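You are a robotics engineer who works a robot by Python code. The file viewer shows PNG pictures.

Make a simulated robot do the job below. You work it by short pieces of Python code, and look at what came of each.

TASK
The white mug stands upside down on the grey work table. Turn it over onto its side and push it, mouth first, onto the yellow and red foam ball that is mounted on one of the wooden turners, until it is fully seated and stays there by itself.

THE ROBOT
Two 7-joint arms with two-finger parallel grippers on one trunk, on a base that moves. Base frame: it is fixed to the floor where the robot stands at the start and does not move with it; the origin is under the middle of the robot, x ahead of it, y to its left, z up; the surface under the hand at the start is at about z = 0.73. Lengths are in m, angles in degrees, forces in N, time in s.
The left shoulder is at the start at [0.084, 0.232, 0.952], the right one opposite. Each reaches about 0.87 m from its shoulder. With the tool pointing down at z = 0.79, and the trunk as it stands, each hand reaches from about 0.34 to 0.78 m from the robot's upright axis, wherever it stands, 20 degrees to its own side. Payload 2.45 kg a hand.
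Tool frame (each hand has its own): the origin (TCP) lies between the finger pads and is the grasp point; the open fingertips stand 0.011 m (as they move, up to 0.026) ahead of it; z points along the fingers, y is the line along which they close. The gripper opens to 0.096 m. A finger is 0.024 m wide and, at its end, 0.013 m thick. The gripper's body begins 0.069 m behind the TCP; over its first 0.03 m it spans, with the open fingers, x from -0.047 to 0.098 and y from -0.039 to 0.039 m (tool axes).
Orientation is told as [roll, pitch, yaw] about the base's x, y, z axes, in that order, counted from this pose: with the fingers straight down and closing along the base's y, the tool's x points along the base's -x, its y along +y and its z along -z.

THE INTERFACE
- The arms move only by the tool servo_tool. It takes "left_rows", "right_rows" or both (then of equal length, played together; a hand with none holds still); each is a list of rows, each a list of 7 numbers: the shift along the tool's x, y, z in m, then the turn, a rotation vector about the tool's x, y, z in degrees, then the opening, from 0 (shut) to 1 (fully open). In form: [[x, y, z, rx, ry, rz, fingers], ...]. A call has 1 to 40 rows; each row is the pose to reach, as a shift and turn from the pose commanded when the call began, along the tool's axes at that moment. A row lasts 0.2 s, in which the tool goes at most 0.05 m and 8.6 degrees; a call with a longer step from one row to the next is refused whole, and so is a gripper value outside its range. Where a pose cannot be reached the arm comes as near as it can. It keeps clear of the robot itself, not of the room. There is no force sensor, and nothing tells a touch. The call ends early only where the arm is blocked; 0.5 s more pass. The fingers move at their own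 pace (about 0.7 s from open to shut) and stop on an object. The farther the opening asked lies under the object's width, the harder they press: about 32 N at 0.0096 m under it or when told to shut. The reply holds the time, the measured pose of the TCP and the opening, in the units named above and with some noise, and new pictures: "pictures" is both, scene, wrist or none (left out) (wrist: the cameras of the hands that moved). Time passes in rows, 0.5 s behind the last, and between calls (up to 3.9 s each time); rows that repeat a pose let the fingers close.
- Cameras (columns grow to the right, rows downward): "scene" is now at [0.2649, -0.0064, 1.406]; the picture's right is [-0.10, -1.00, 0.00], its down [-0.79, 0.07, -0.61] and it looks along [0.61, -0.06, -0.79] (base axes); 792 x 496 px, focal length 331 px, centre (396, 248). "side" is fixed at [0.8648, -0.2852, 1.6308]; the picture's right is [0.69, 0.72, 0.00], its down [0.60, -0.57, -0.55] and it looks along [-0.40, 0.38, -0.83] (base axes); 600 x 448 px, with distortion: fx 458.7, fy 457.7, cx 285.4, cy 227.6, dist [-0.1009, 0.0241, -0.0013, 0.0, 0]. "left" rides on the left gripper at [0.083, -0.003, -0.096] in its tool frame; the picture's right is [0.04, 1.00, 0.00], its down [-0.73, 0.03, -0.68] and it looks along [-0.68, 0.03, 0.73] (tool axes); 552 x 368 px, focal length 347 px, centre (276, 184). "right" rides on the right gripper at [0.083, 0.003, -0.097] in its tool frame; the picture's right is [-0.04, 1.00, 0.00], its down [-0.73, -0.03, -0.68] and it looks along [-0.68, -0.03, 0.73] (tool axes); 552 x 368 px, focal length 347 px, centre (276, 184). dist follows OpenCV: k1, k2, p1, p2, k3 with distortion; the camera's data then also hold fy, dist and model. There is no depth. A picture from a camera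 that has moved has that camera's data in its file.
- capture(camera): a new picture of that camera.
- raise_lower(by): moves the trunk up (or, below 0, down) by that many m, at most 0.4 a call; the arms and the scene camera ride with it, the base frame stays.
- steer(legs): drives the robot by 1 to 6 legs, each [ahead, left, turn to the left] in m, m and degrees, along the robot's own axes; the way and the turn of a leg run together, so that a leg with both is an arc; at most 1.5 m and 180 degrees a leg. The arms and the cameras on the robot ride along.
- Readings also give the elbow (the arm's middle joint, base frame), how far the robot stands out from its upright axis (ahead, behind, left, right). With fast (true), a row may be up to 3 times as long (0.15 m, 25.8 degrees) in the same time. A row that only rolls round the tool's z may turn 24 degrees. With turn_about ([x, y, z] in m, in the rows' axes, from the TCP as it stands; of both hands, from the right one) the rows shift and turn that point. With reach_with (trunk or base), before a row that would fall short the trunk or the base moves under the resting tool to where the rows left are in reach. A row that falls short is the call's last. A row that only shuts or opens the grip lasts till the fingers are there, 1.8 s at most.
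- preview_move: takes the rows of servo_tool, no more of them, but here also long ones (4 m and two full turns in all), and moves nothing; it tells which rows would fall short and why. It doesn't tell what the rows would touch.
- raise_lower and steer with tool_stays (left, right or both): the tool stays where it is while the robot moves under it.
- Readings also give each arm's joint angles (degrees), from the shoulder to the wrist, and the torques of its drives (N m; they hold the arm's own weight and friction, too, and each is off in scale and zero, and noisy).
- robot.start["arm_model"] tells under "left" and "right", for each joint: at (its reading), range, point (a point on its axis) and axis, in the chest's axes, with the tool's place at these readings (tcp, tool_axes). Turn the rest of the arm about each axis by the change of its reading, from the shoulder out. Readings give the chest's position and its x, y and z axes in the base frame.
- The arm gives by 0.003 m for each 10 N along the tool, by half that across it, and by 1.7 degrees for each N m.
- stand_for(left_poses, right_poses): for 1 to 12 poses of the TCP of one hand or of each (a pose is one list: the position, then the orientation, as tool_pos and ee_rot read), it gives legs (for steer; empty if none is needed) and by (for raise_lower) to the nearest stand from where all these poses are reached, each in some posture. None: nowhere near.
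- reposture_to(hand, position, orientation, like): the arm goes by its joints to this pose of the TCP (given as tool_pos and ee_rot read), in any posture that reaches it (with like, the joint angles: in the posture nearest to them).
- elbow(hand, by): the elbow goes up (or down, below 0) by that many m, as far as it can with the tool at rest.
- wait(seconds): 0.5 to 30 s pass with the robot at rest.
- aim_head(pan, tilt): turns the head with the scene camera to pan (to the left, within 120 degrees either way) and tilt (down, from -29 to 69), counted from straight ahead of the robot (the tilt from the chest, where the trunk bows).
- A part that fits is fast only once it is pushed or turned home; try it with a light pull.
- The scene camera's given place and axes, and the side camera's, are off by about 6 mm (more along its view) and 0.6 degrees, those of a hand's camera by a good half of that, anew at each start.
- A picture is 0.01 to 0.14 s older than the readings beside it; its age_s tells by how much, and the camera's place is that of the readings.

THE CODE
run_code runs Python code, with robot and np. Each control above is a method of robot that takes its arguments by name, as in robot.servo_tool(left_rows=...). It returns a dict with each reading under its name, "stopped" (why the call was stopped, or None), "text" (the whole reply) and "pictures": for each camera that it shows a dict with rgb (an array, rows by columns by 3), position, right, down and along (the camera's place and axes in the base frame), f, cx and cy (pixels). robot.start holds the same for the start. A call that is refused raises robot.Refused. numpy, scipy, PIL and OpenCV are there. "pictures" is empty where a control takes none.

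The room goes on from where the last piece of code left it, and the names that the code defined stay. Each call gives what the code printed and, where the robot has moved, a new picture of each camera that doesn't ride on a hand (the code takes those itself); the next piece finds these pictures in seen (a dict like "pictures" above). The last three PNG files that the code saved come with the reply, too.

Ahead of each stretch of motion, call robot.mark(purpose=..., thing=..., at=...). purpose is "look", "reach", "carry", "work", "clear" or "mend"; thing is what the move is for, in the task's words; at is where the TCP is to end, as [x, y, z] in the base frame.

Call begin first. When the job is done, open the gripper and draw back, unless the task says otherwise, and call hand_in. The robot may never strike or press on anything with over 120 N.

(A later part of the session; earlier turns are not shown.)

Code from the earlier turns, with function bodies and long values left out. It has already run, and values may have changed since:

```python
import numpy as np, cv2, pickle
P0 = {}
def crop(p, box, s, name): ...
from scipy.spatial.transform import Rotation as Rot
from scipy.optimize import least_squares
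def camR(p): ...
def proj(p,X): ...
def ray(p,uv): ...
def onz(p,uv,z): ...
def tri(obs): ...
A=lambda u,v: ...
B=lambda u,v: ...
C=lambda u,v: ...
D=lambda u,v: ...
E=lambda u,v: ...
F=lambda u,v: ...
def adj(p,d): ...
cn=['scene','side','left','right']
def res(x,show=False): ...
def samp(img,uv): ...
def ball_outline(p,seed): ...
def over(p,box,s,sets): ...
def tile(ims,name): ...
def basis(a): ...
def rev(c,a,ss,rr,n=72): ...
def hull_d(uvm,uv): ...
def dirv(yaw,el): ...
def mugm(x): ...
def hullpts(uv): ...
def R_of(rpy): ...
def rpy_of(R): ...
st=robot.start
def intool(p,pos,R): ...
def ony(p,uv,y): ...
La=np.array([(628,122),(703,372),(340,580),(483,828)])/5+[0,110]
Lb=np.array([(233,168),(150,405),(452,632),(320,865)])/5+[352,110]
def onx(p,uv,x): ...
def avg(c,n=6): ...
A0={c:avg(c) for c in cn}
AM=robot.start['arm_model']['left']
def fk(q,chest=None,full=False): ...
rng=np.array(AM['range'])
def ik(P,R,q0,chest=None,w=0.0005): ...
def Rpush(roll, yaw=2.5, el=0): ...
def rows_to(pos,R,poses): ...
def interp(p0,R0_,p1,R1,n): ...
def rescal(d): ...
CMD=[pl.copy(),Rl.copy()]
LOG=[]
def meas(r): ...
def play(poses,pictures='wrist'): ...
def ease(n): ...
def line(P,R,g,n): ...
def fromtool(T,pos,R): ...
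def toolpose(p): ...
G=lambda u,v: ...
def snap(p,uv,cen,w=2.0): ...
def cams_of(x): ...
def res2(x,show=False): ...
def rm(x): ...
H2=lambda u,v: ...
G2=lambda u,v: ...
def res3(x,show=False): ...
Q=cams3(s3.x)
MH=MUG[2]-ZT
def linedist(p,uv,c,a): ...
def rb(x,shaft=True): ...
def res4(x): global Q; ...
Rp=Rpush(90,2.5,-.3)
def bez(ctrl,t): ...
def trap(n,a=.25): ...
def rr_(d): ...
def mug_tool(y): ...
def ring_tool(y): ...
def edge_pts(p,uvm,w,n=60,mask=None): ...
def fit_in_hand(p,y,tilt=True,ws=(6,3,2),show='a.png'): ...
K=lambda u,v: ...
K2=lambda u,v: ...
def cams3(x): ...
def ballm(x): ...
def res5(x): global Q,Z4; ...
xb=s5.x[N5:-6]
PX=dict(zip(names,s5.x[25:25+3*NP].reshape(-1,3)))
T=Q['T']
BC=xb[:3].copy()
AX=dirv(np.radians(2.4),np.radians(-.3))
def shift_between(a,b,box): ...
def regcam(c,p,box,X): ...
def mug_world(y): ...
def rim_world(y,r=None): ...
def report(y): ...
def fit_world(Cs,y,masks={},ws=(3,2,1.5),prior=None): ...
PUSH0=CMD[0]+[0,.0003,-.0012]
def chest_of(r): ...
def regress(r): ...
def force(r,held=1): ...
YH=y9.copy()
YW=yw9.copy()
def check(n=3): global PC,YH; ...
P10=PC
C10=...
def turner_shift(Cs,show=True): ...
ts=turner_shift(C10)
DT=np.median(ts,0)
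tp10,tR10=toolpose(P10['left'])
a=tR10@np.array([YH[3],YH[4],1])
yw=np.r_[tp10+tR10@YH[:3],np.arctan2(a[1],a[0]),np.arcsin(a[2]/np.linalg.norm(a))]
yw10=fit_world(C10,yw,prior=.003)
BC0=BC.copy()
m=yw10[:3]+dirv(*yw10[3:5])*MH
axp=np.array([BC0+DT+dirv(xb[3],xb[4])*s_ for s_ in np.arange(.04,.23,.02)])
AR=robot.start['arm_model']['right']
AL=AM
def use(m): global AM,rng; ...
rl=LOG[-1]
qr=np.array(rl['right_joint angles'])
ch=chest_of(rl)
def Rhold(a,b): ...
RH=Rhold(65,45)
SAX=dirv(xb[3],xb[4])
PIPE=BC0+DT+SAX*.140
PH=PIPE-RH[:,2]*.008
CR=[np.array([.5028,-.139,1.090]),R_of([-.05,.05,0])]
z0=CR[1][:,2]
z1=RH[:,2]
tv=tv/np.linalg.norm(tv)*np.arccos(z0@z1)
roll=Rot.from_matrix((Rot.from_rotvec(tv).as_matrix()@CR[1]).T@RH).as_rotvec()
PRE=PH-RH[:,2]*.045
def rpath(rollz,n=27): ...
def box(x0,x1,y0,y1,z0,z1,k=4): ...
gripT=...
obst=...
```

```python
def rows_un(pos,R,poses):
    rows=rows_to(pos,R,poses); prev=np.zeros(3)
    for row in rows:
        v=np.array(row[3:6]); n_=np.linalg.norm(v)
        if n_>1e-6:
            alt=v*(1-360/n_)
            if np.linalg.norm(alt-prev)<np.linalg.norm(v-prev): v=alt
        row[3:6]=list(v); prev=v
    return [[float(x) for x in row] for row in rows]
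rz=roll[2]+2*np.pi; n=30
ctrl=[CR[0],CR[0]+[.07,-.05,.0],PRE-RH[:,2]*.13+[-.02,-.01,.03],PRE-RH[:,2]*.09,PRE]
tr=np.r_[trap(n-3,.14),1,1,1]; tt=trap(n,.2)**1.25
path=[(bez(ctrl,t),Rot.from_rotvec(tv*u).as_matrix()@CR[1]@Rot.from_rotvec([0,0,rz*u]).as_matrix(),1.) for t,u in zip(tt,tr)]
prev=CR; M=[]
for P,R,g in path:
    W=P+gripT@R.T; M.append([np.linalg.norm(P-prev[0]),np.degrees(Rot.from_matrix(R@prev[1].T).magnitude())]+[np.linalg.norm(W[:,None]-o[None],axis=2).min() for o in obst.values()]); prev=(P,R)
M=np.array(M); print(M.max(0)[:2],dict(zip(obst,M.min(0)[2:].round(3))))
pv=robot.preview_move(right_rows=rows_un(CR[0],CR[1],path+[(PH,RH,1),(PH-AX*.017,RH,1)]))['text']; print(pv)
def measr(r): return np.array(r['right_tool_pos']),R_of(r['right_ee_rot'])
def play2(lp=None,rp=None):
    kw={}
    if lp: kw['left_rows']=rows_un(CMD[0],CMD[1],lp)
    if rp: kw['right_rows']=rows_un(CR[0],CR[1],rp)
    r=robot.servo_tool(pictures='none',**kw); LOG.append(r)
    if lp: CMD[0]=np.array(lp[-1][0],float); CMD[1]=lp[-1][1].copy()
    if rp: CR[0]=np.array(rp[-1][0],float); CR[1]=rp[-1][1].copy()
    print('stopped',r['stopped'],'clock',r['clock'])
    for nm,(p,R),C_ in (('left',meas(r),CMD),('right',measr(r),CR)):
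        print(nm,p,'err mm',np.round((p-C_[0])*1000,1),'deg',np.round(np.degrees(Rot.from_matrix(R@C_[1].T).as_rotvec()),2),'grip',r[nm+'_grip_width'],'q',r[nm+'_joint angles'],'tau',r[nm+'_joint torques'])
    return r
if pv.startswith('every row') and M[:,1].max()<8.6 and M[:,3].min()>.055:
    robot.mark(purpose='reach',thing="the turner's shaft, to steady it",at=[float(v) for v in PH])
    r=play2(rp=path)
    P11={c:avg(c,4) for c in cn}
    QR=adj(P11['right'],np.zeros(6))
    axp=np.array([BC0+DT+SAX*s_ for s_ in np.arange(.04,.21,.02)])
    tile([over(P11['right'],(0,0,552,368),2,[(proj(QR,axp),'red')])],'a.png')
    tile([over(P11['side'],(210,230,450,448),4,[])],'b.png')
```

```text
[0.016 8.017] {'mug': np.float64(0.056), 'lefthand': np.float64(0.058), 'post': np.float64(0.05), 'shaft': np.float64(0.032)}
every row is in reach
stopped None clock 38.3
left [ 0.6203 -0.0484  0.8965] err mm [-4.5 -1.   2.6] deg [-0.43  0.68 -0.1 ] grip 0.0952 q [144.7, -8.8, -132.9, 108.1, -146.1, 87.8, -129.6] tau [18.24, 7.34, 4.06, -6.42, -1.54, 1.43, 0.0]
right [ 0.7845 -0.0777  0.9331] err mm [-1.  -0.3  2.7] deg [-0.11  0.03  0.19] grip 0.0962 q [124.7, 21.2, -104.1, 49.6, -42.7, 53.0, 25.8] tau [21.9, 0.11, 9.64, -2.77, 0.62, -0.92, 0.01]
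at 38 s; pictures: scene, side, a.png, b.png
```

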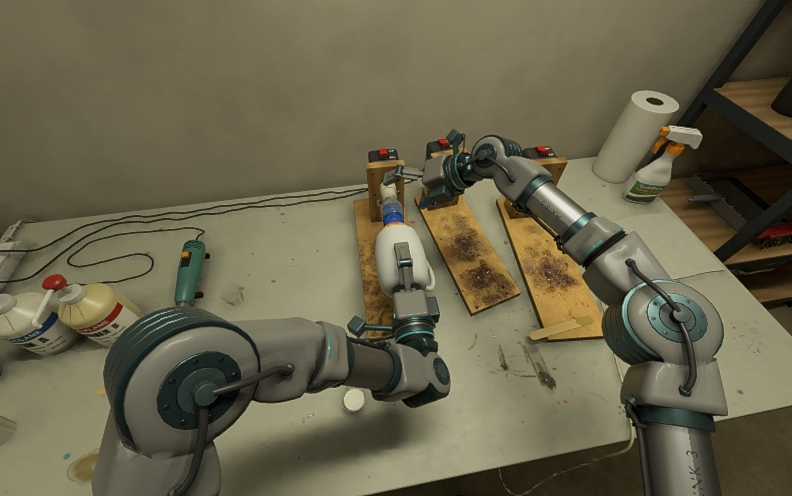

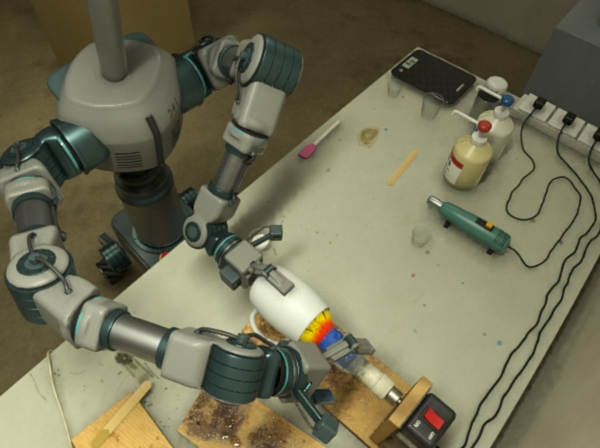

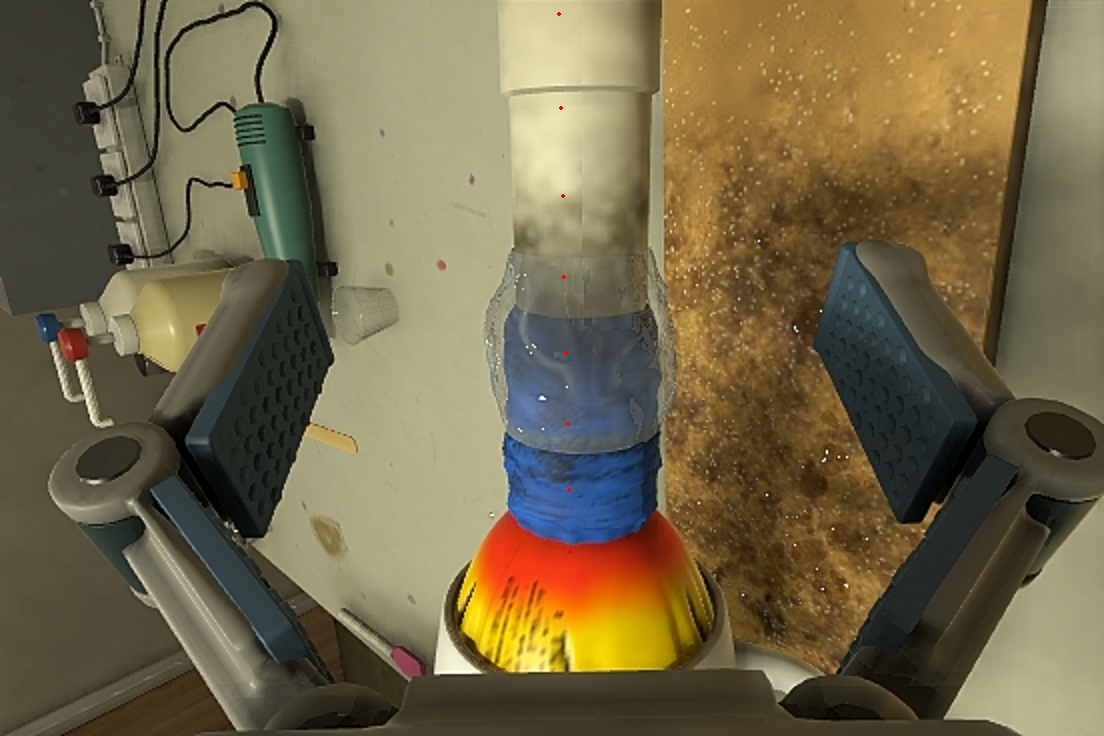

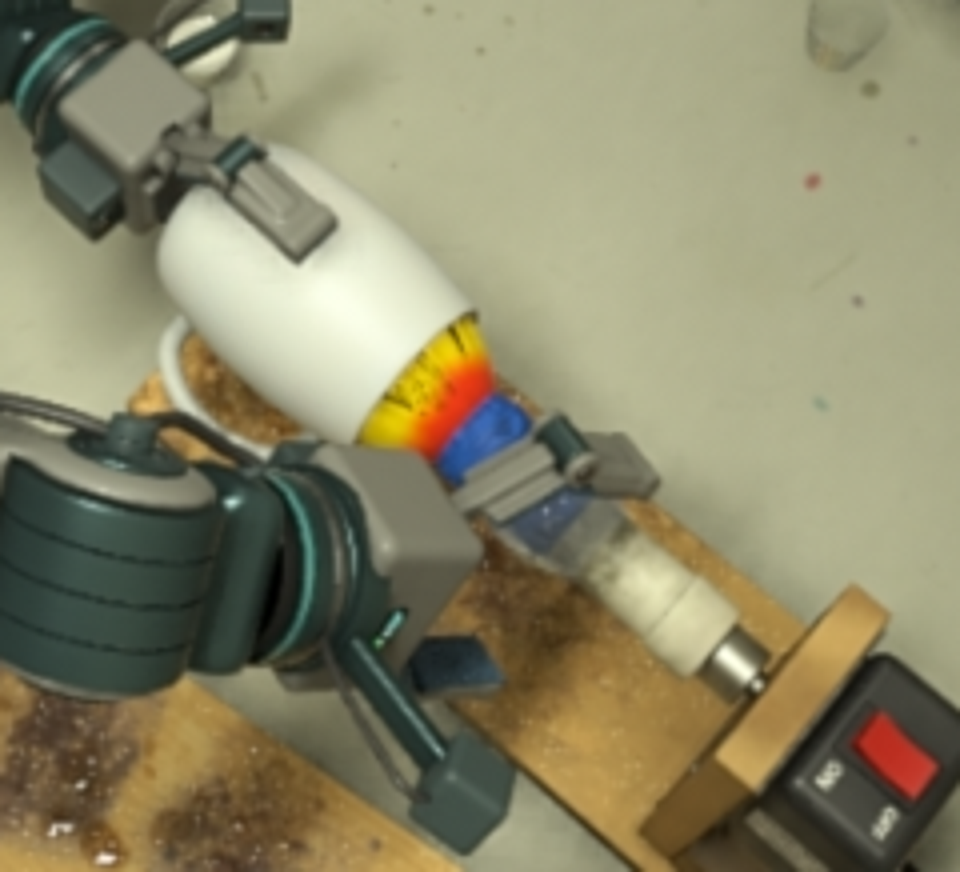

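```python
prs,Rrs=measr(LOG[-1]); TRn=intool(P11['right'],prs,Rrs); TR0=intool(P0['right'],np.array(st['right_tool_pos']),R_of(st['right_ee_rot']))
print(TRn['position'],TR0['position'])
for k in ['right','down','along']: TRn[k]=(TRn[k]+TR0[k])/2
TRn['position']=np.array([.083,.003,-.097])
Ra=np.array([(299,262),(333,362),(208,437),(263,533)])/2; Rb=np.array([(842,245),(814,347),(950,423),(901,520)])/2
ref=(ony(T,La,-.049)+ony(T,Lb,.049))/2
def rc(d):
    Tq=adj(TRn,d); return np.r_[((ony(Tq,Ra,-.049)-ref)[:,[0,2]]).ravel()/.0007,((ony(Tq,Rb,.049)-ref)[:,[0,2]]).ravel()/.0007,d[:3]/.003,np.degrees(d[3:])/.35]
sr=least_squares(rc,np.zeros(6),x_scale=.001); TR=adj(TRn,sr.x); print(sr.x[:3],np.degrees(sr.x[3:]),np.round(sr.fun,1))
capE=np.array([(498,10),(500,80),(661,10),(659,80)])/2; pipE=np.array([(509,110),(513,230),(653,110),(648,230)])/2
cap_pts=snap(P11['right'],capE[:2],np.array([1e4,20]),1.5).tolist()+snap(P11['right'],capE[2:],np.array([1e4,20]),1.5).tolist()
ax_t=Rrs.T@SAX; c_t=Rrs.T@(PIPE-prs); print('expected pipe in tool',c_t,ax_t)
n_t=np.cross(ax_t,[0,1,0])
def rp_(x):
    c=c_t+np.array([0,x[0],0])+n_t*x[1]; a=ax_t+[0,x[2],0]
    return np.r_[(linedist(TR,capE,c,a)-.0177)/.0003,(linedist(TR,pipE,c,a)-x[3])/.0003,x[1]/.002,x[2]/.01]
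sp=least_squares(rp_,[0,0,0,.016],x_scale=.001); print(sp.x,np.round(sp.fun,1))
c_m=c_t+np.array([0,sp.x[0],0])+n_t*sp.x[1]; print('pipe in tool',c_m)
mv=c_m-np.array([0,0,.008]); PHc=CR[0]+CR[1]@mv
robot.mark(purpose='reach',thing="the turner's shaft, to steady it",at=[float(v) for v in prs+Rrs@mv])
assert np.abs(mv[:2]).max()<.008
rp=[(CR[0]+(PHc-CR[0])*t,RH,g) for t,g in zip(ease(5),[1,.95,.85,.75,.6])]+[(PHc,RH,0.),(PHc,RH,0.)]
r=play2(rp=rp)
P12={c:avg(c,4) for c in cn}
tile([over(P12['right'],(0,0,552,368),2,[])],'a.png')
tile([over(P12['side'],(210,230,450,448),4,[]),over(P12['scene'],(350,130,470,330),4,[])],'b.png')
print(shift_between(A0['side']['rgb'],P12['side']['rgb'],(400,385,440,435)),shift_between(A0['side']['rgb'],P10['side']['rgb'],(400,385,440,435)))
```

```text
[ 0.0841  0.0024 -0.0972] [ 0.082   0.0017 -0.0968]
[-0.0019 -0.003   0.0013] [ 0.0454 -0.095   0.001 ] [ 0.6 -0.1  0.1 -0.1 -0.3  0.3  0.3  0.7 -0.2  0.2  0.1 -0.1 -1.4 -0.5  0.9 -0.4 -0.6 -1.   0.4  0.1 -0.3  0. ]
expected pipe in tool [0.0002 0.0017 0.0554] [0.9091 0.013  0.4164]
[ 0.0017 -0.0018  0.005   0.0163] [ 0.2  0.8  0.2  0.1 -0.3  0.   1.  -0.7 -0.9  0.5]
pipe in tool [0.001  0.0034 0.0537]
stopped None clock 40.8
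left [ 0.6216 -0.0498  0.8959] err mm [-3.2 -2.4  2. ] deg [-0.33  0.69 -0.1 ] grip 0.0952 q [144.7, -8.9, -132.9, 108.0, -146.0, 87.8, -129.6] tau [18.62, 7.15, 4.11, -5.57, -1.61, 1.27, 0.03]
right [ 0.8039 -0.0494  0.9005] err mm [-0.5  0.6  1.6] deg [ 0.11  0.08 -0.06] grip 0.0358 q [120.2, 14.8, -102.8, 40.8, -42.4, 52.7, 22.4] tau [25.14, 0.57, 10.22, -2.8, 1.13, -1.16, -0.46]
(array([10.1321,  7.9258]), 0.9871274069698185) (array([9.3749, 7.8068]), 0.987798287016501)
at 41 s; pictures: scene, side, a.png, b.png
```

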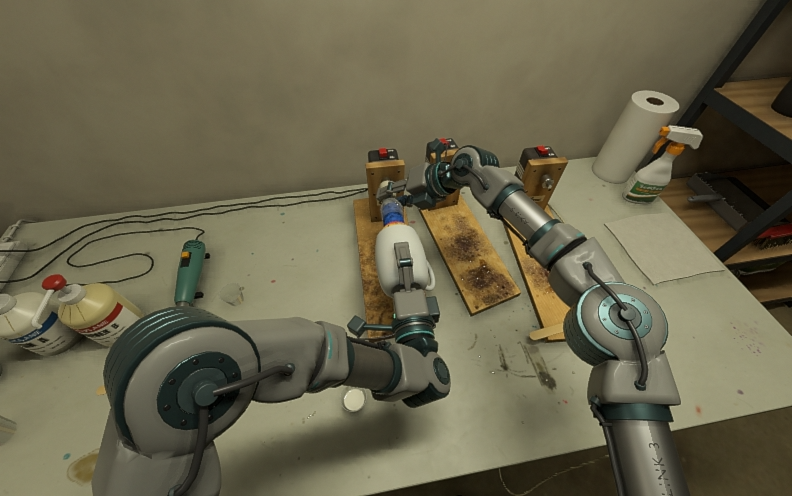

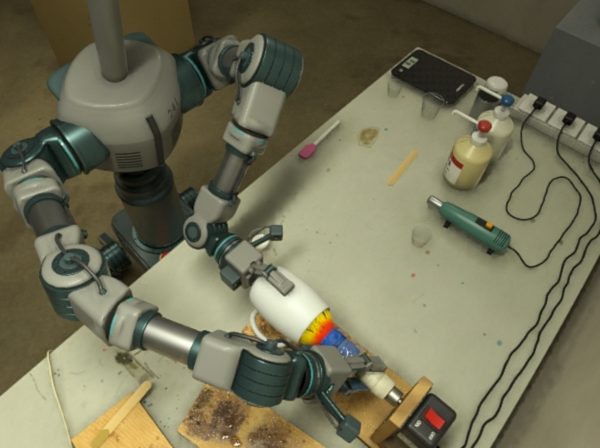

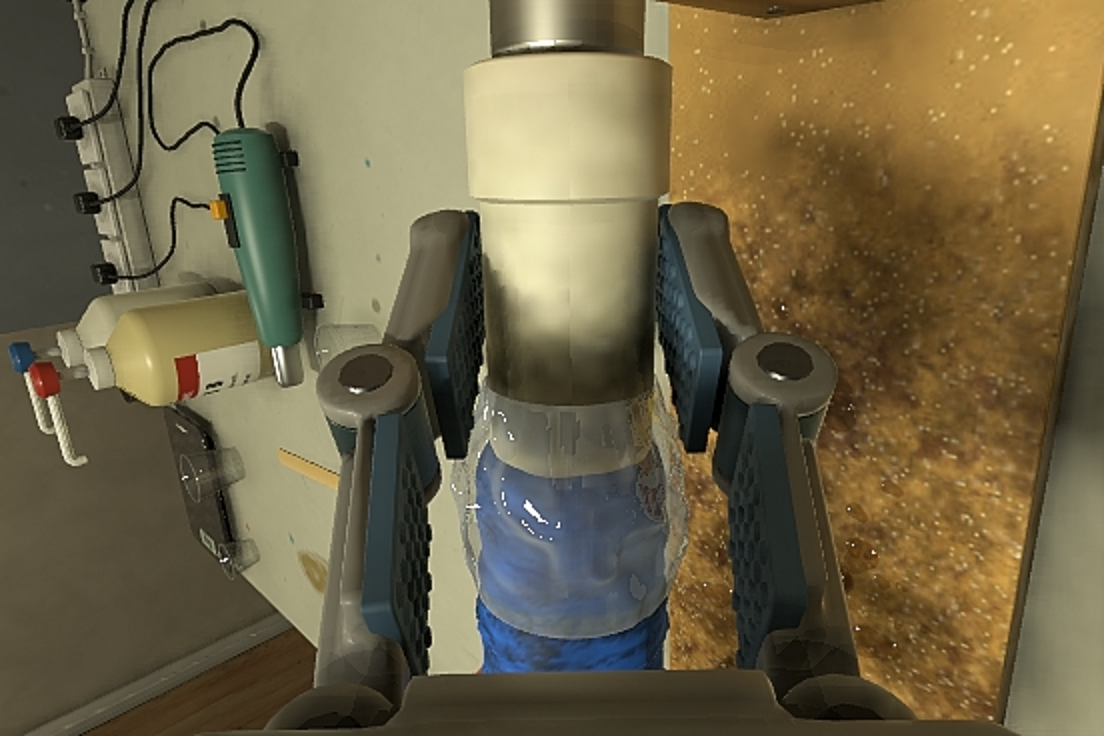

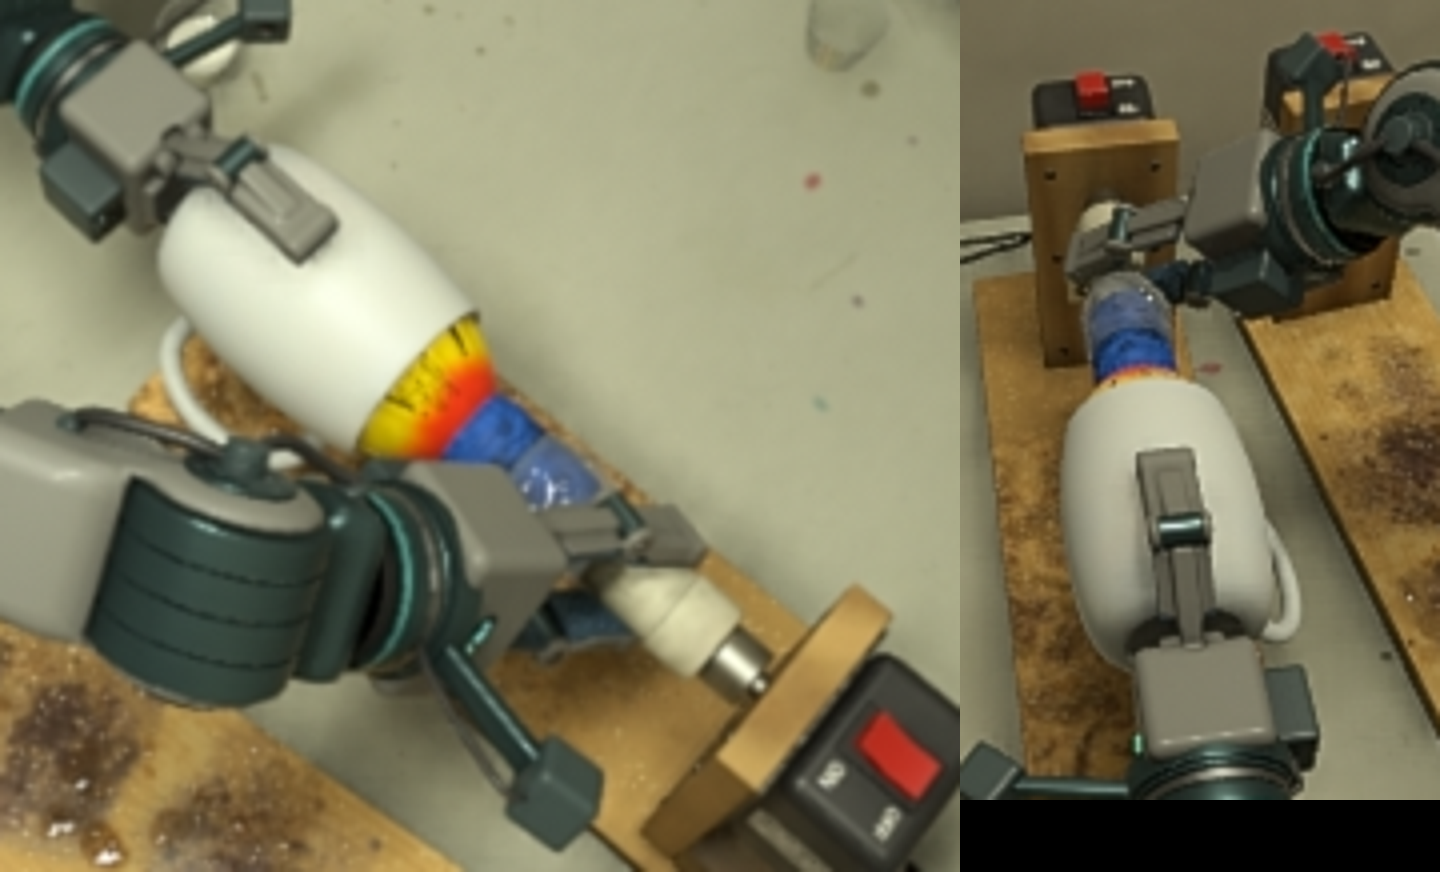

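```python
HOLD0=CR[0].copy(); PREF=P12
def check2(n=3):
    global YH,PC,YW
    PC={c:avg(c,n) for c in cn}
    X=(PX['scrTL']+PX['scrTR'])/2+[.035,0,.025]; S=dict(Q['side']); S['rgb']=PC['side']['rgb']
    sh,cc=shift_between(A0['side']['rgb'],S['rgb'],(400,385,440,435)); d=onz(S,proj(S,X)[0]+sh,X[2])[0]-X
    YH=fit_in_hand(PC['left'],YH,True,ws=(8,5,3,2),show=None)
    tp,tR=toolpose(PC['left']); a=tR@np.array([YH[3],YH[4],1]); yw=np.r_[tp+tR@YH[:3]+[.001,0,.001],np.arctan2(a[1],a[0]),np.arcsin(a[2]/np.linalg.norm(a))]
    m=yw[:3]+dirv(*yw[3:5])*MH; YW=yw
    print('turner moved',d,round(cc,3),'| mouth',m,'| ball tip depth in mug %.4f'%((m-(BC0+d))@AX+xb[5]),'| force by left',force(LOG[-1]).round(1))
    print('pipe slip in right hand px',shift_between(PREF['right']['rgb'],PC['right']['rgb'],(225,20,345,110)))
    tile([over(PC['scene'],(350,130,470,330),4,[]),over(PC['side'],(210,230,450,448),4,[(proj(S,rim_world(yw))[::4],'cyan')])],'a.png')
    tile([over(PC['left'],(0,0,552,368),1,[]),over(PC['right'],(0,0,552,368),2,[])],'b.png')
check2()
robot.mark(purpose='work',thing='white mug onto the foam ball',at=[float(v) for v in tp10+AX*.017])
e=ease(6)
r=play2([(CMD[0]+AX*.008*t,Rp,0.) for t in e],[(CR[0]-AX*.010*t,RH,0.) for t in e]); check2()
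```

```text
mug in tool: base mm [  0.2  -0.3 -53.7] tilt deg [0.1 0.3] med res 0.22
turner moved [0.0177 0.0015 0.    ] 0.987 | mouth [ 0.693  -0.0448  0.8979] | ball tip depth in mug 0.0857 | force by left [ 2.1 -0.2 -0.1]
pipe slip in right hand px (array([0.0037, 0.0131]), 0.9999242624491274)
stopped None clock 42.2
left [ 0.6217 -0.0498  0.8979] err mm [-11.   -2.8   4.1] deg [-0.15  1.19 -0.2 ] grip 0.0949 q [144.9, -8.9, -132.7, 108.1, -145.9, 87.5, -129.9] tau [18.82, 11.93, -0.09, -11.18, -1.6, 0.9, 0.02]
right [ 0.8029 -0.0511  0.9007] err mm [ 8.5 -0.7  1.8] deg [ 0.3  -0.29 -0.97] grip 0.035 q [120.7, 16.3, -103.5, 44.1, -43.2, 50.3, 24.5] tau [23.52, -2.53, 9.7, 4.95, 2.49, 4.54, -0.15]
mug in tool: base mm [  0.   -0.6 -54. ] tilt deg [0.3 0.6] med res 0.23
turner moved [0.0169 0.0006 0.    ] 0.987 | mouth [ 0.6901 -0.046   0.8969] | ball tip depth in mug 0.0836 | force by left [25.  -0.4 -2. ]
pipe slip in right hand px (array([-0.6882, -0.8789]), 0.9942516182037646)
at 42 s; pictures: scene, side, a.png, b.png
```

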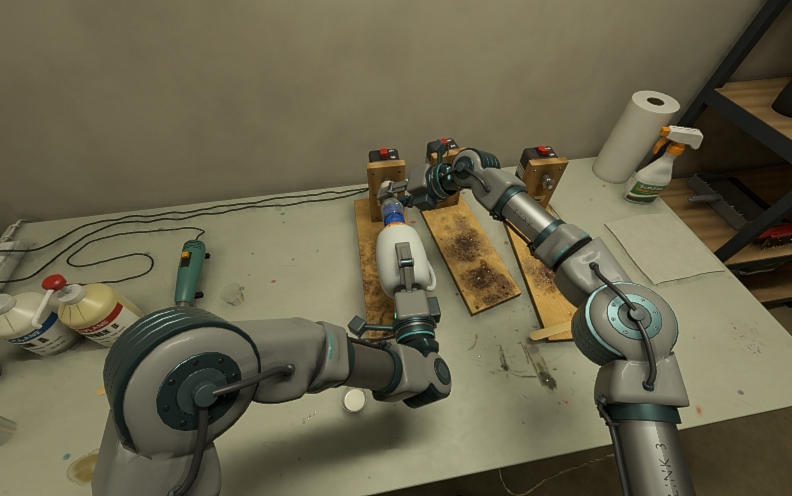

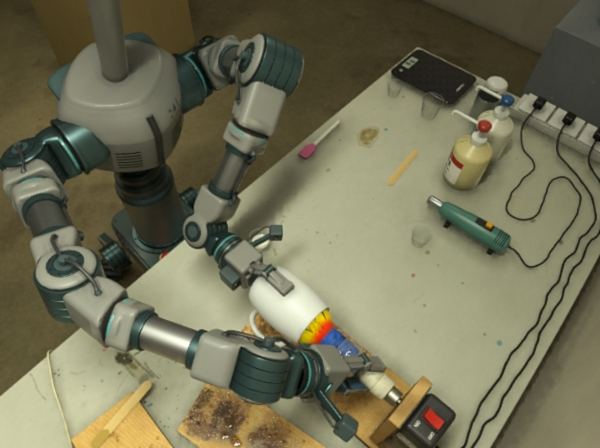

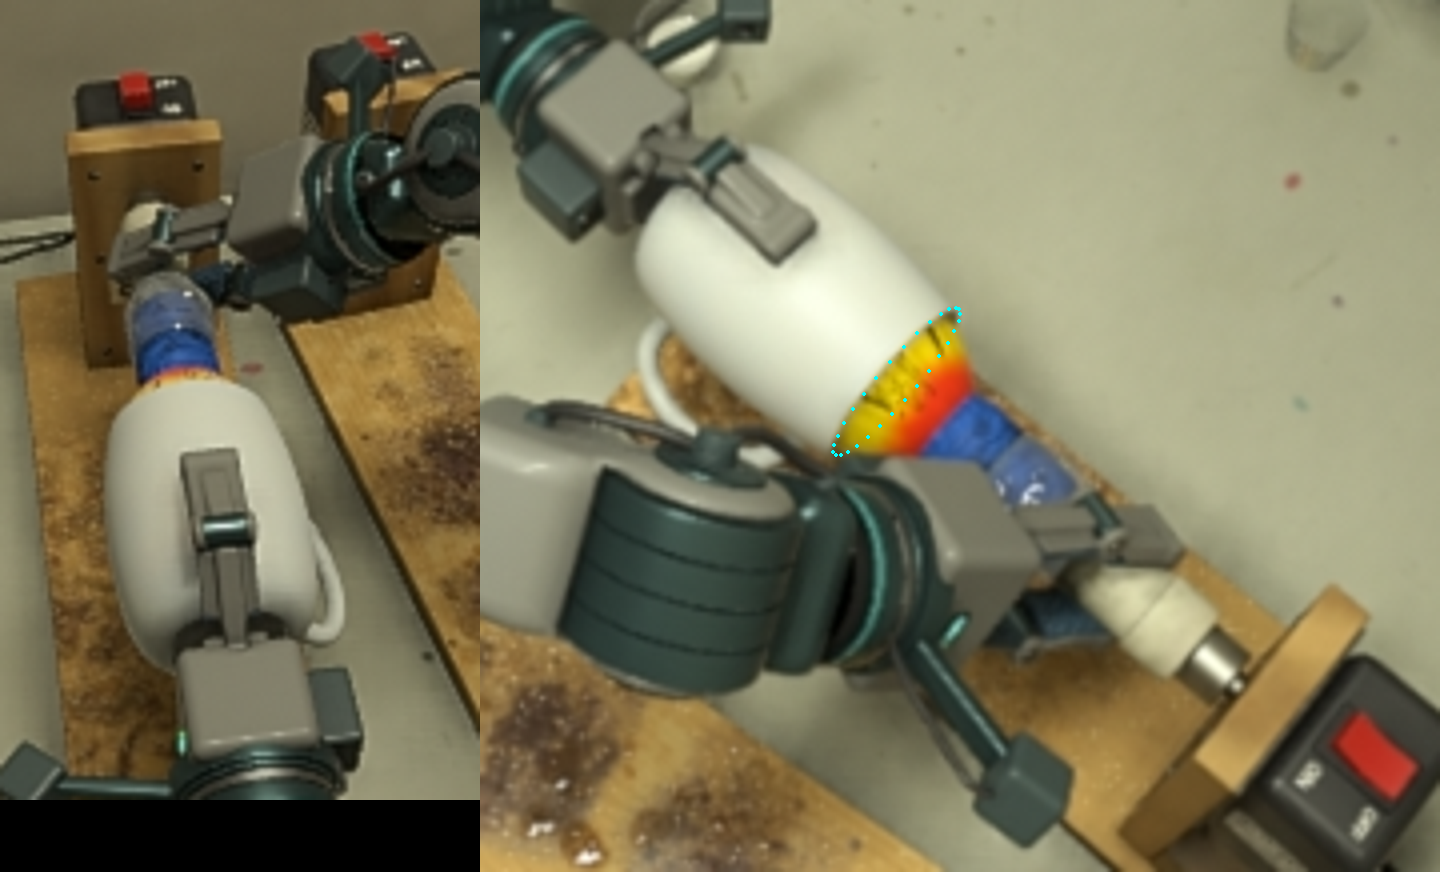

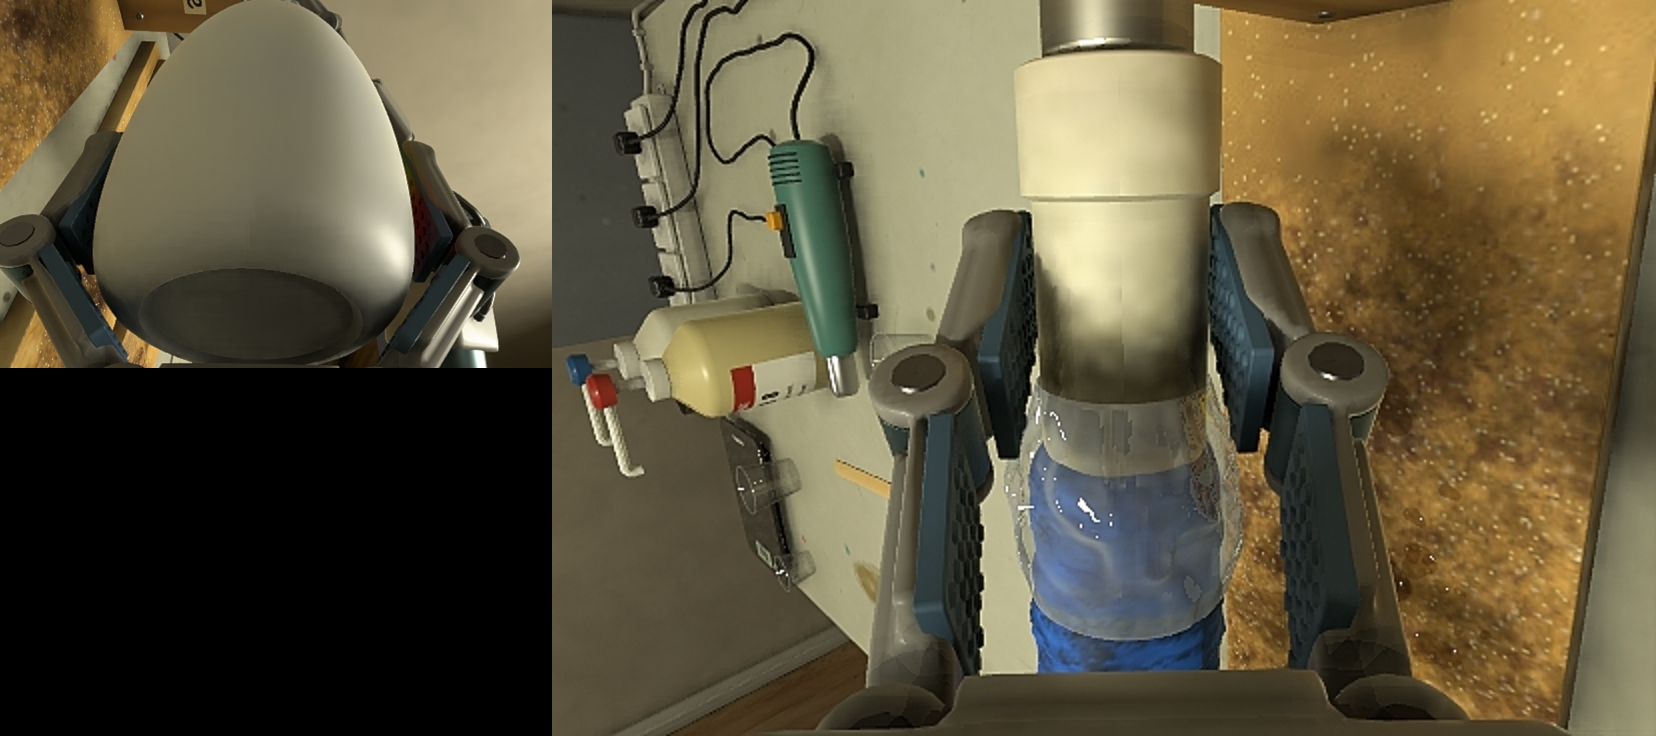

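```python
def rel_side(Pa,Pb):
    S=Q['side']; Xm=np.array([.685,-.03,.935]); Xt=np.array([.90,-.04,.935])
    # rim edge and red band along the shaft direction, in the side picture
    out=[]
    for P_ in (Pa,Pb):
        v=[]
        for ang_ in np.radians([-15,0,15,30]):
            s_=np.arange(.0,.07,.0002); off=np.array([0,np.sin(ang_),np.cos(ang_)])*.037
            uv=proj(S,BC0+DT+s_[:,None]*SAX+off); c=samp(P_['side']['rgb'],uv)
            g=np.gradient(c[:,2]); k=g[:200].argmin(); w=np.clip(-g[max(k-15,0):k+16],0,None); v.append((s_[max(k-15,0):k+16]*w).sum()/w.sum())
        sh,_=shift_between(A0['side']['rgb'],P_['side']['rgb'],(400,385,440,435)); d=onz(S,proj(S,Xt)[0]+sh,Xt[2])[0]-Xt
        out.append(np.mean(v)-(d-DT)@SAX)
    return np.round((out[1]-out[0])*1000,2)
P13=PC
print('mug onto ball since the turner slid, mm:',rel_side(P10,P12),rel_side(P10,P13))
e=ease(6)
r=play2([(CMD[0]+AX*.002*t,Rp,0.) for t in e],[(CR[0]-AX*.013*t,RH,0.) for t in e]); check2(); P14=PC
print('mm:',rel_side(P10,P14))
```

```text
mug onto ball since the turner slid, mm: -0.06 0.04
stopped None clock 43.7
left [ 0.6197 -0.0518  0.8982] err mm [-15.   -4.8   4.4] deg [-0.17  1.79 -0.6 ] grip 0.0949 q [147.0, -8.1, -131.4, 109.1, -144.9, 87.0, -130.9] tau [16.6, 13.8, -3.01, -12.86, -0.94, 0.73, -0.07]
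right [ 0.7916 -0.0532  0.9017] err mm [10.1 -2.3  2.7] deg [ 0.3  -0.92 -1.6 ] grip 0.035 q [125.8, 19.2, -109.5, 52.0, -39.6, 45.7, 26.8] tau [23.36, -4.17, 11.62, 7.23, 3.14, 5.67, -0.19]
mug in tool: base mm [  1.4  -0.5 -55.1] tilt deg [-0.8  0.6] med res 0.3
turner moved [ 0.0109 -0.0006  0.    ] 0.99 | mouth [ 0.6876 -0.0495  0.8978] | ball tip depth in mug 0.0871 | force by left [34.   1.7 -5.4]
pipe slip in right hand px (array([ -1.3615, -15.6527]), 0.9463017118810226)
mm: 0.37
at 44 s; pictures: scene, side, a.png, b.png
```

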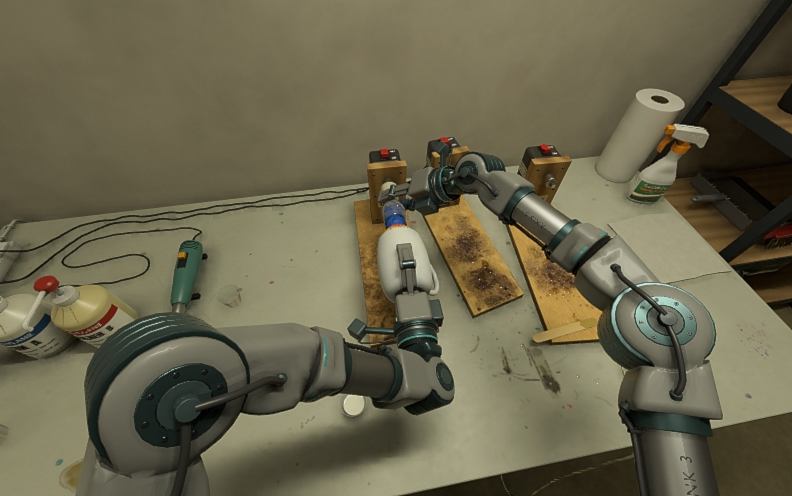

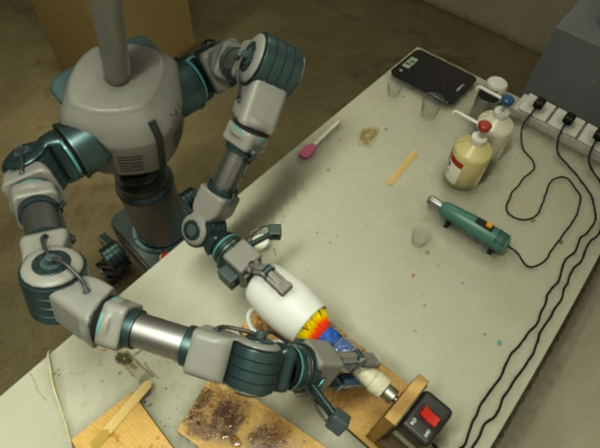

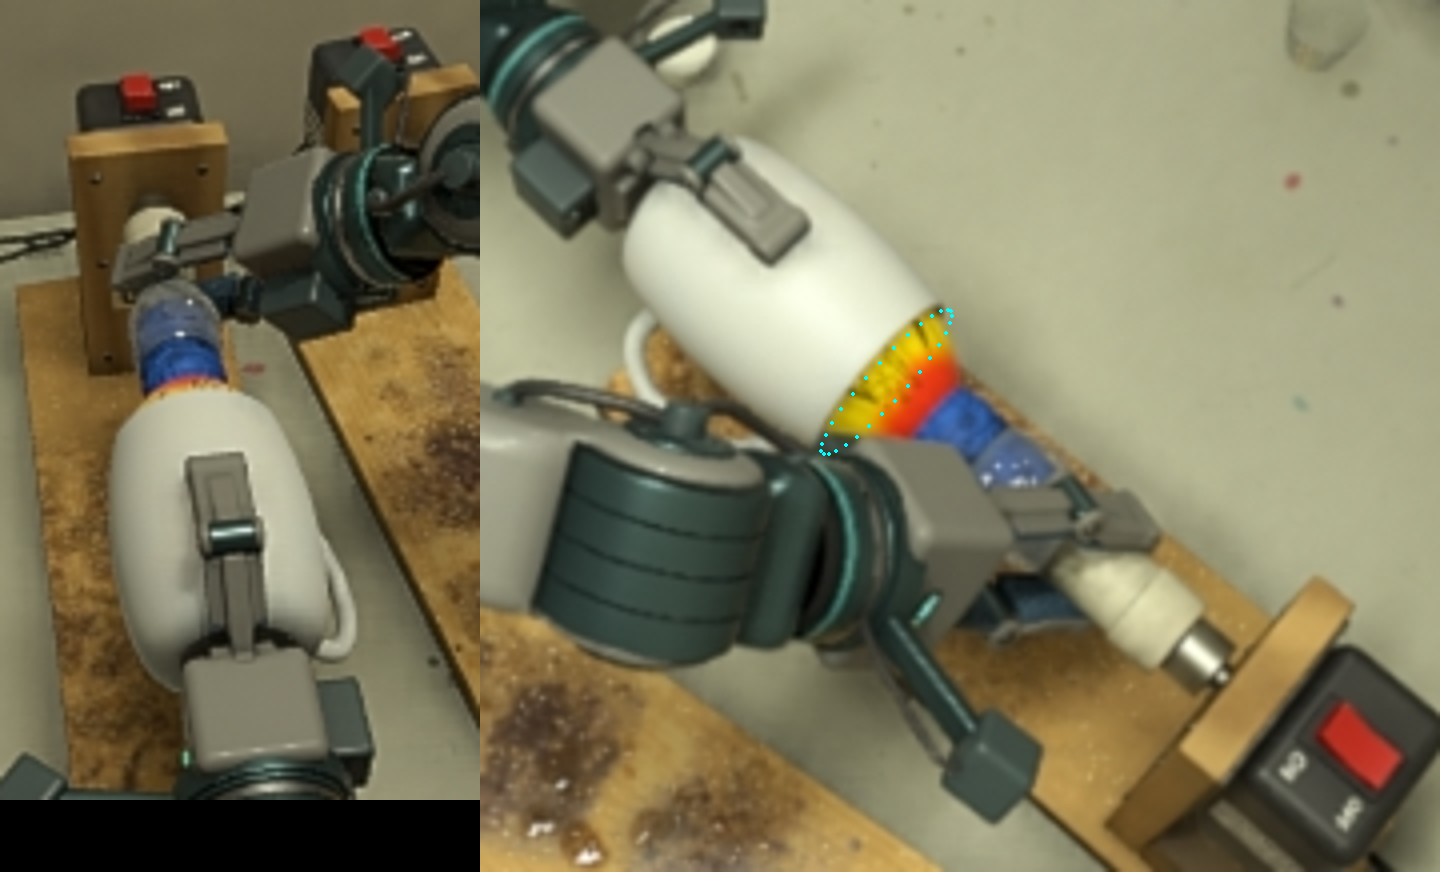

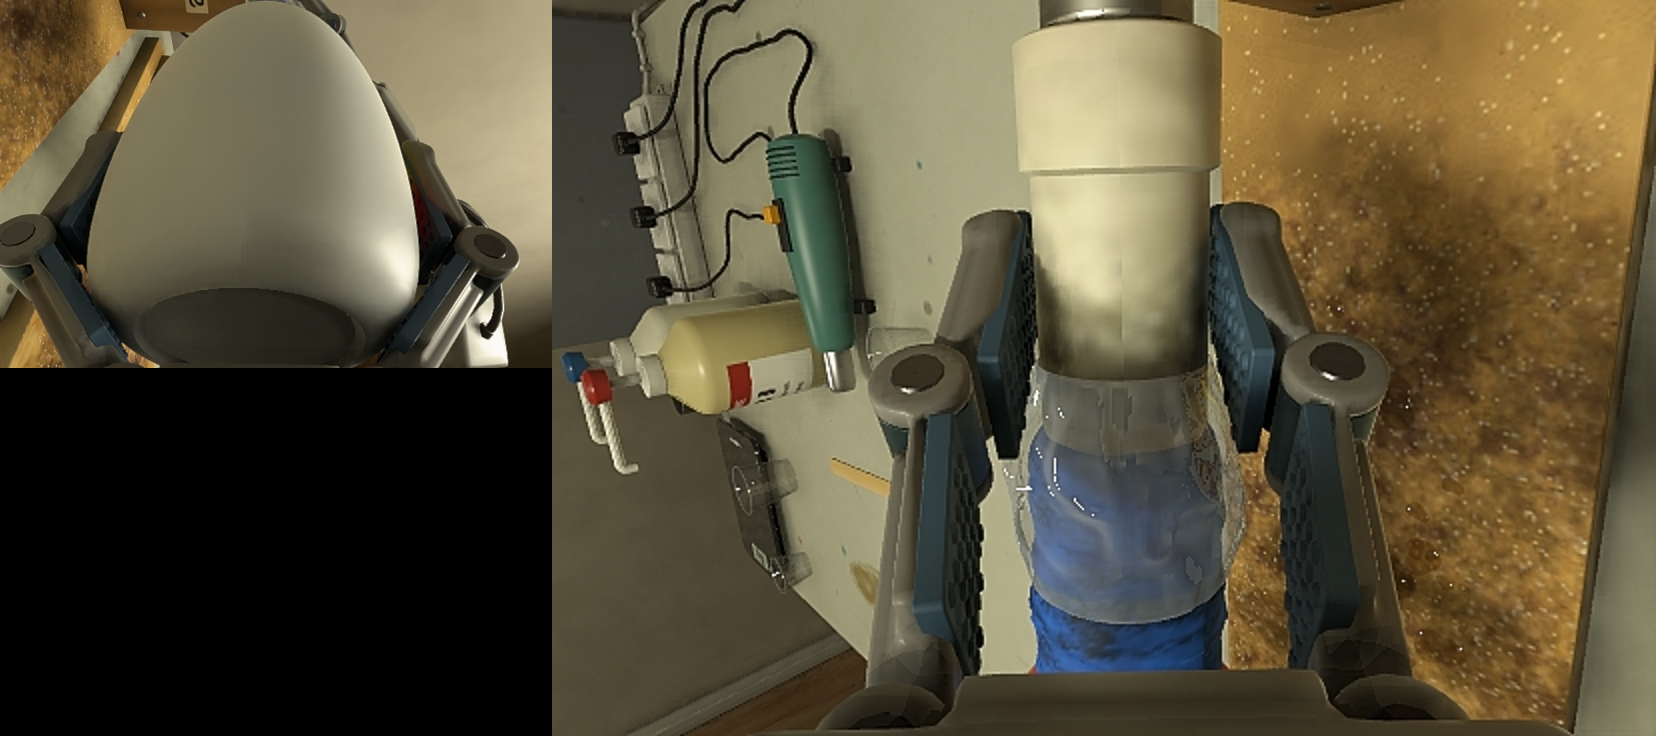

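```python
robot.mark(purpose='work',thing='white mug on the foam ball: light pull to try the hold',at=[float(v) for v in meas(LOG[-1])[0]-AX*.011])
r=play2(lp=[(CMD[0]-AX*.0255*t,Rp,0.) for t in ease(7)])
YH=np.array([0,-.0004,-.058,0,0.]); check2(); P15=PC
print('mm:',rel_side(P10,P15))
tile([over(PC['left'],(0,0,552,368),2,[(hullpts(proj(T,mug_tool(YH))),'cyan'),(proj(T,ring_tool(YH))[::4],'red')]),over(PC['right'],(130,0,430,368),2,[])],'b.png')
```

```text
stopped None clock 45.4
left [ 0.6072 -0.0501  0.8968] err mm [-2.1 -2.1  2.8] deg [-0.24  0.99 -0.1 ] grip 0.0949 q [147.3, -8.7, -131.3, 111.0, -144.6, 89.6, -129.5] tau [20.81, 7.94, 5.05, -5.76, -1.84, 2.29, 0.04]
right [ 0.7814 -0.0492  0.9031] err mm [-0.1  1.7  4.1] deg [ 0.18 -0.36 -0.3 ] grip 0.035 q [126.6, 20.5, -109.6, 55.0, -39.6, 45.8, 27.3] tau [21.94, 1.96, 8.4, -2.91, 0.27, -0.64, 0.04]
mug in tool: base mm [ -0.2  -0.4 -57.8] tilt deg [0.6 0.5] med res 0.21
turner moved [ 0.0109 -0.0006  0.    ] 0.991 | mouth [ 0.6725 -0.0463  0.8968] | ball tip depth in mug 0.0721 | force by left [-2.   1.8  4.8]
pipe slip in right hand px (array([ -2.1356, -18.1554]), 0.8893561454998132)
mm: -10.7
at 45 s; pictures: scene, side, a.png, b.png
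```

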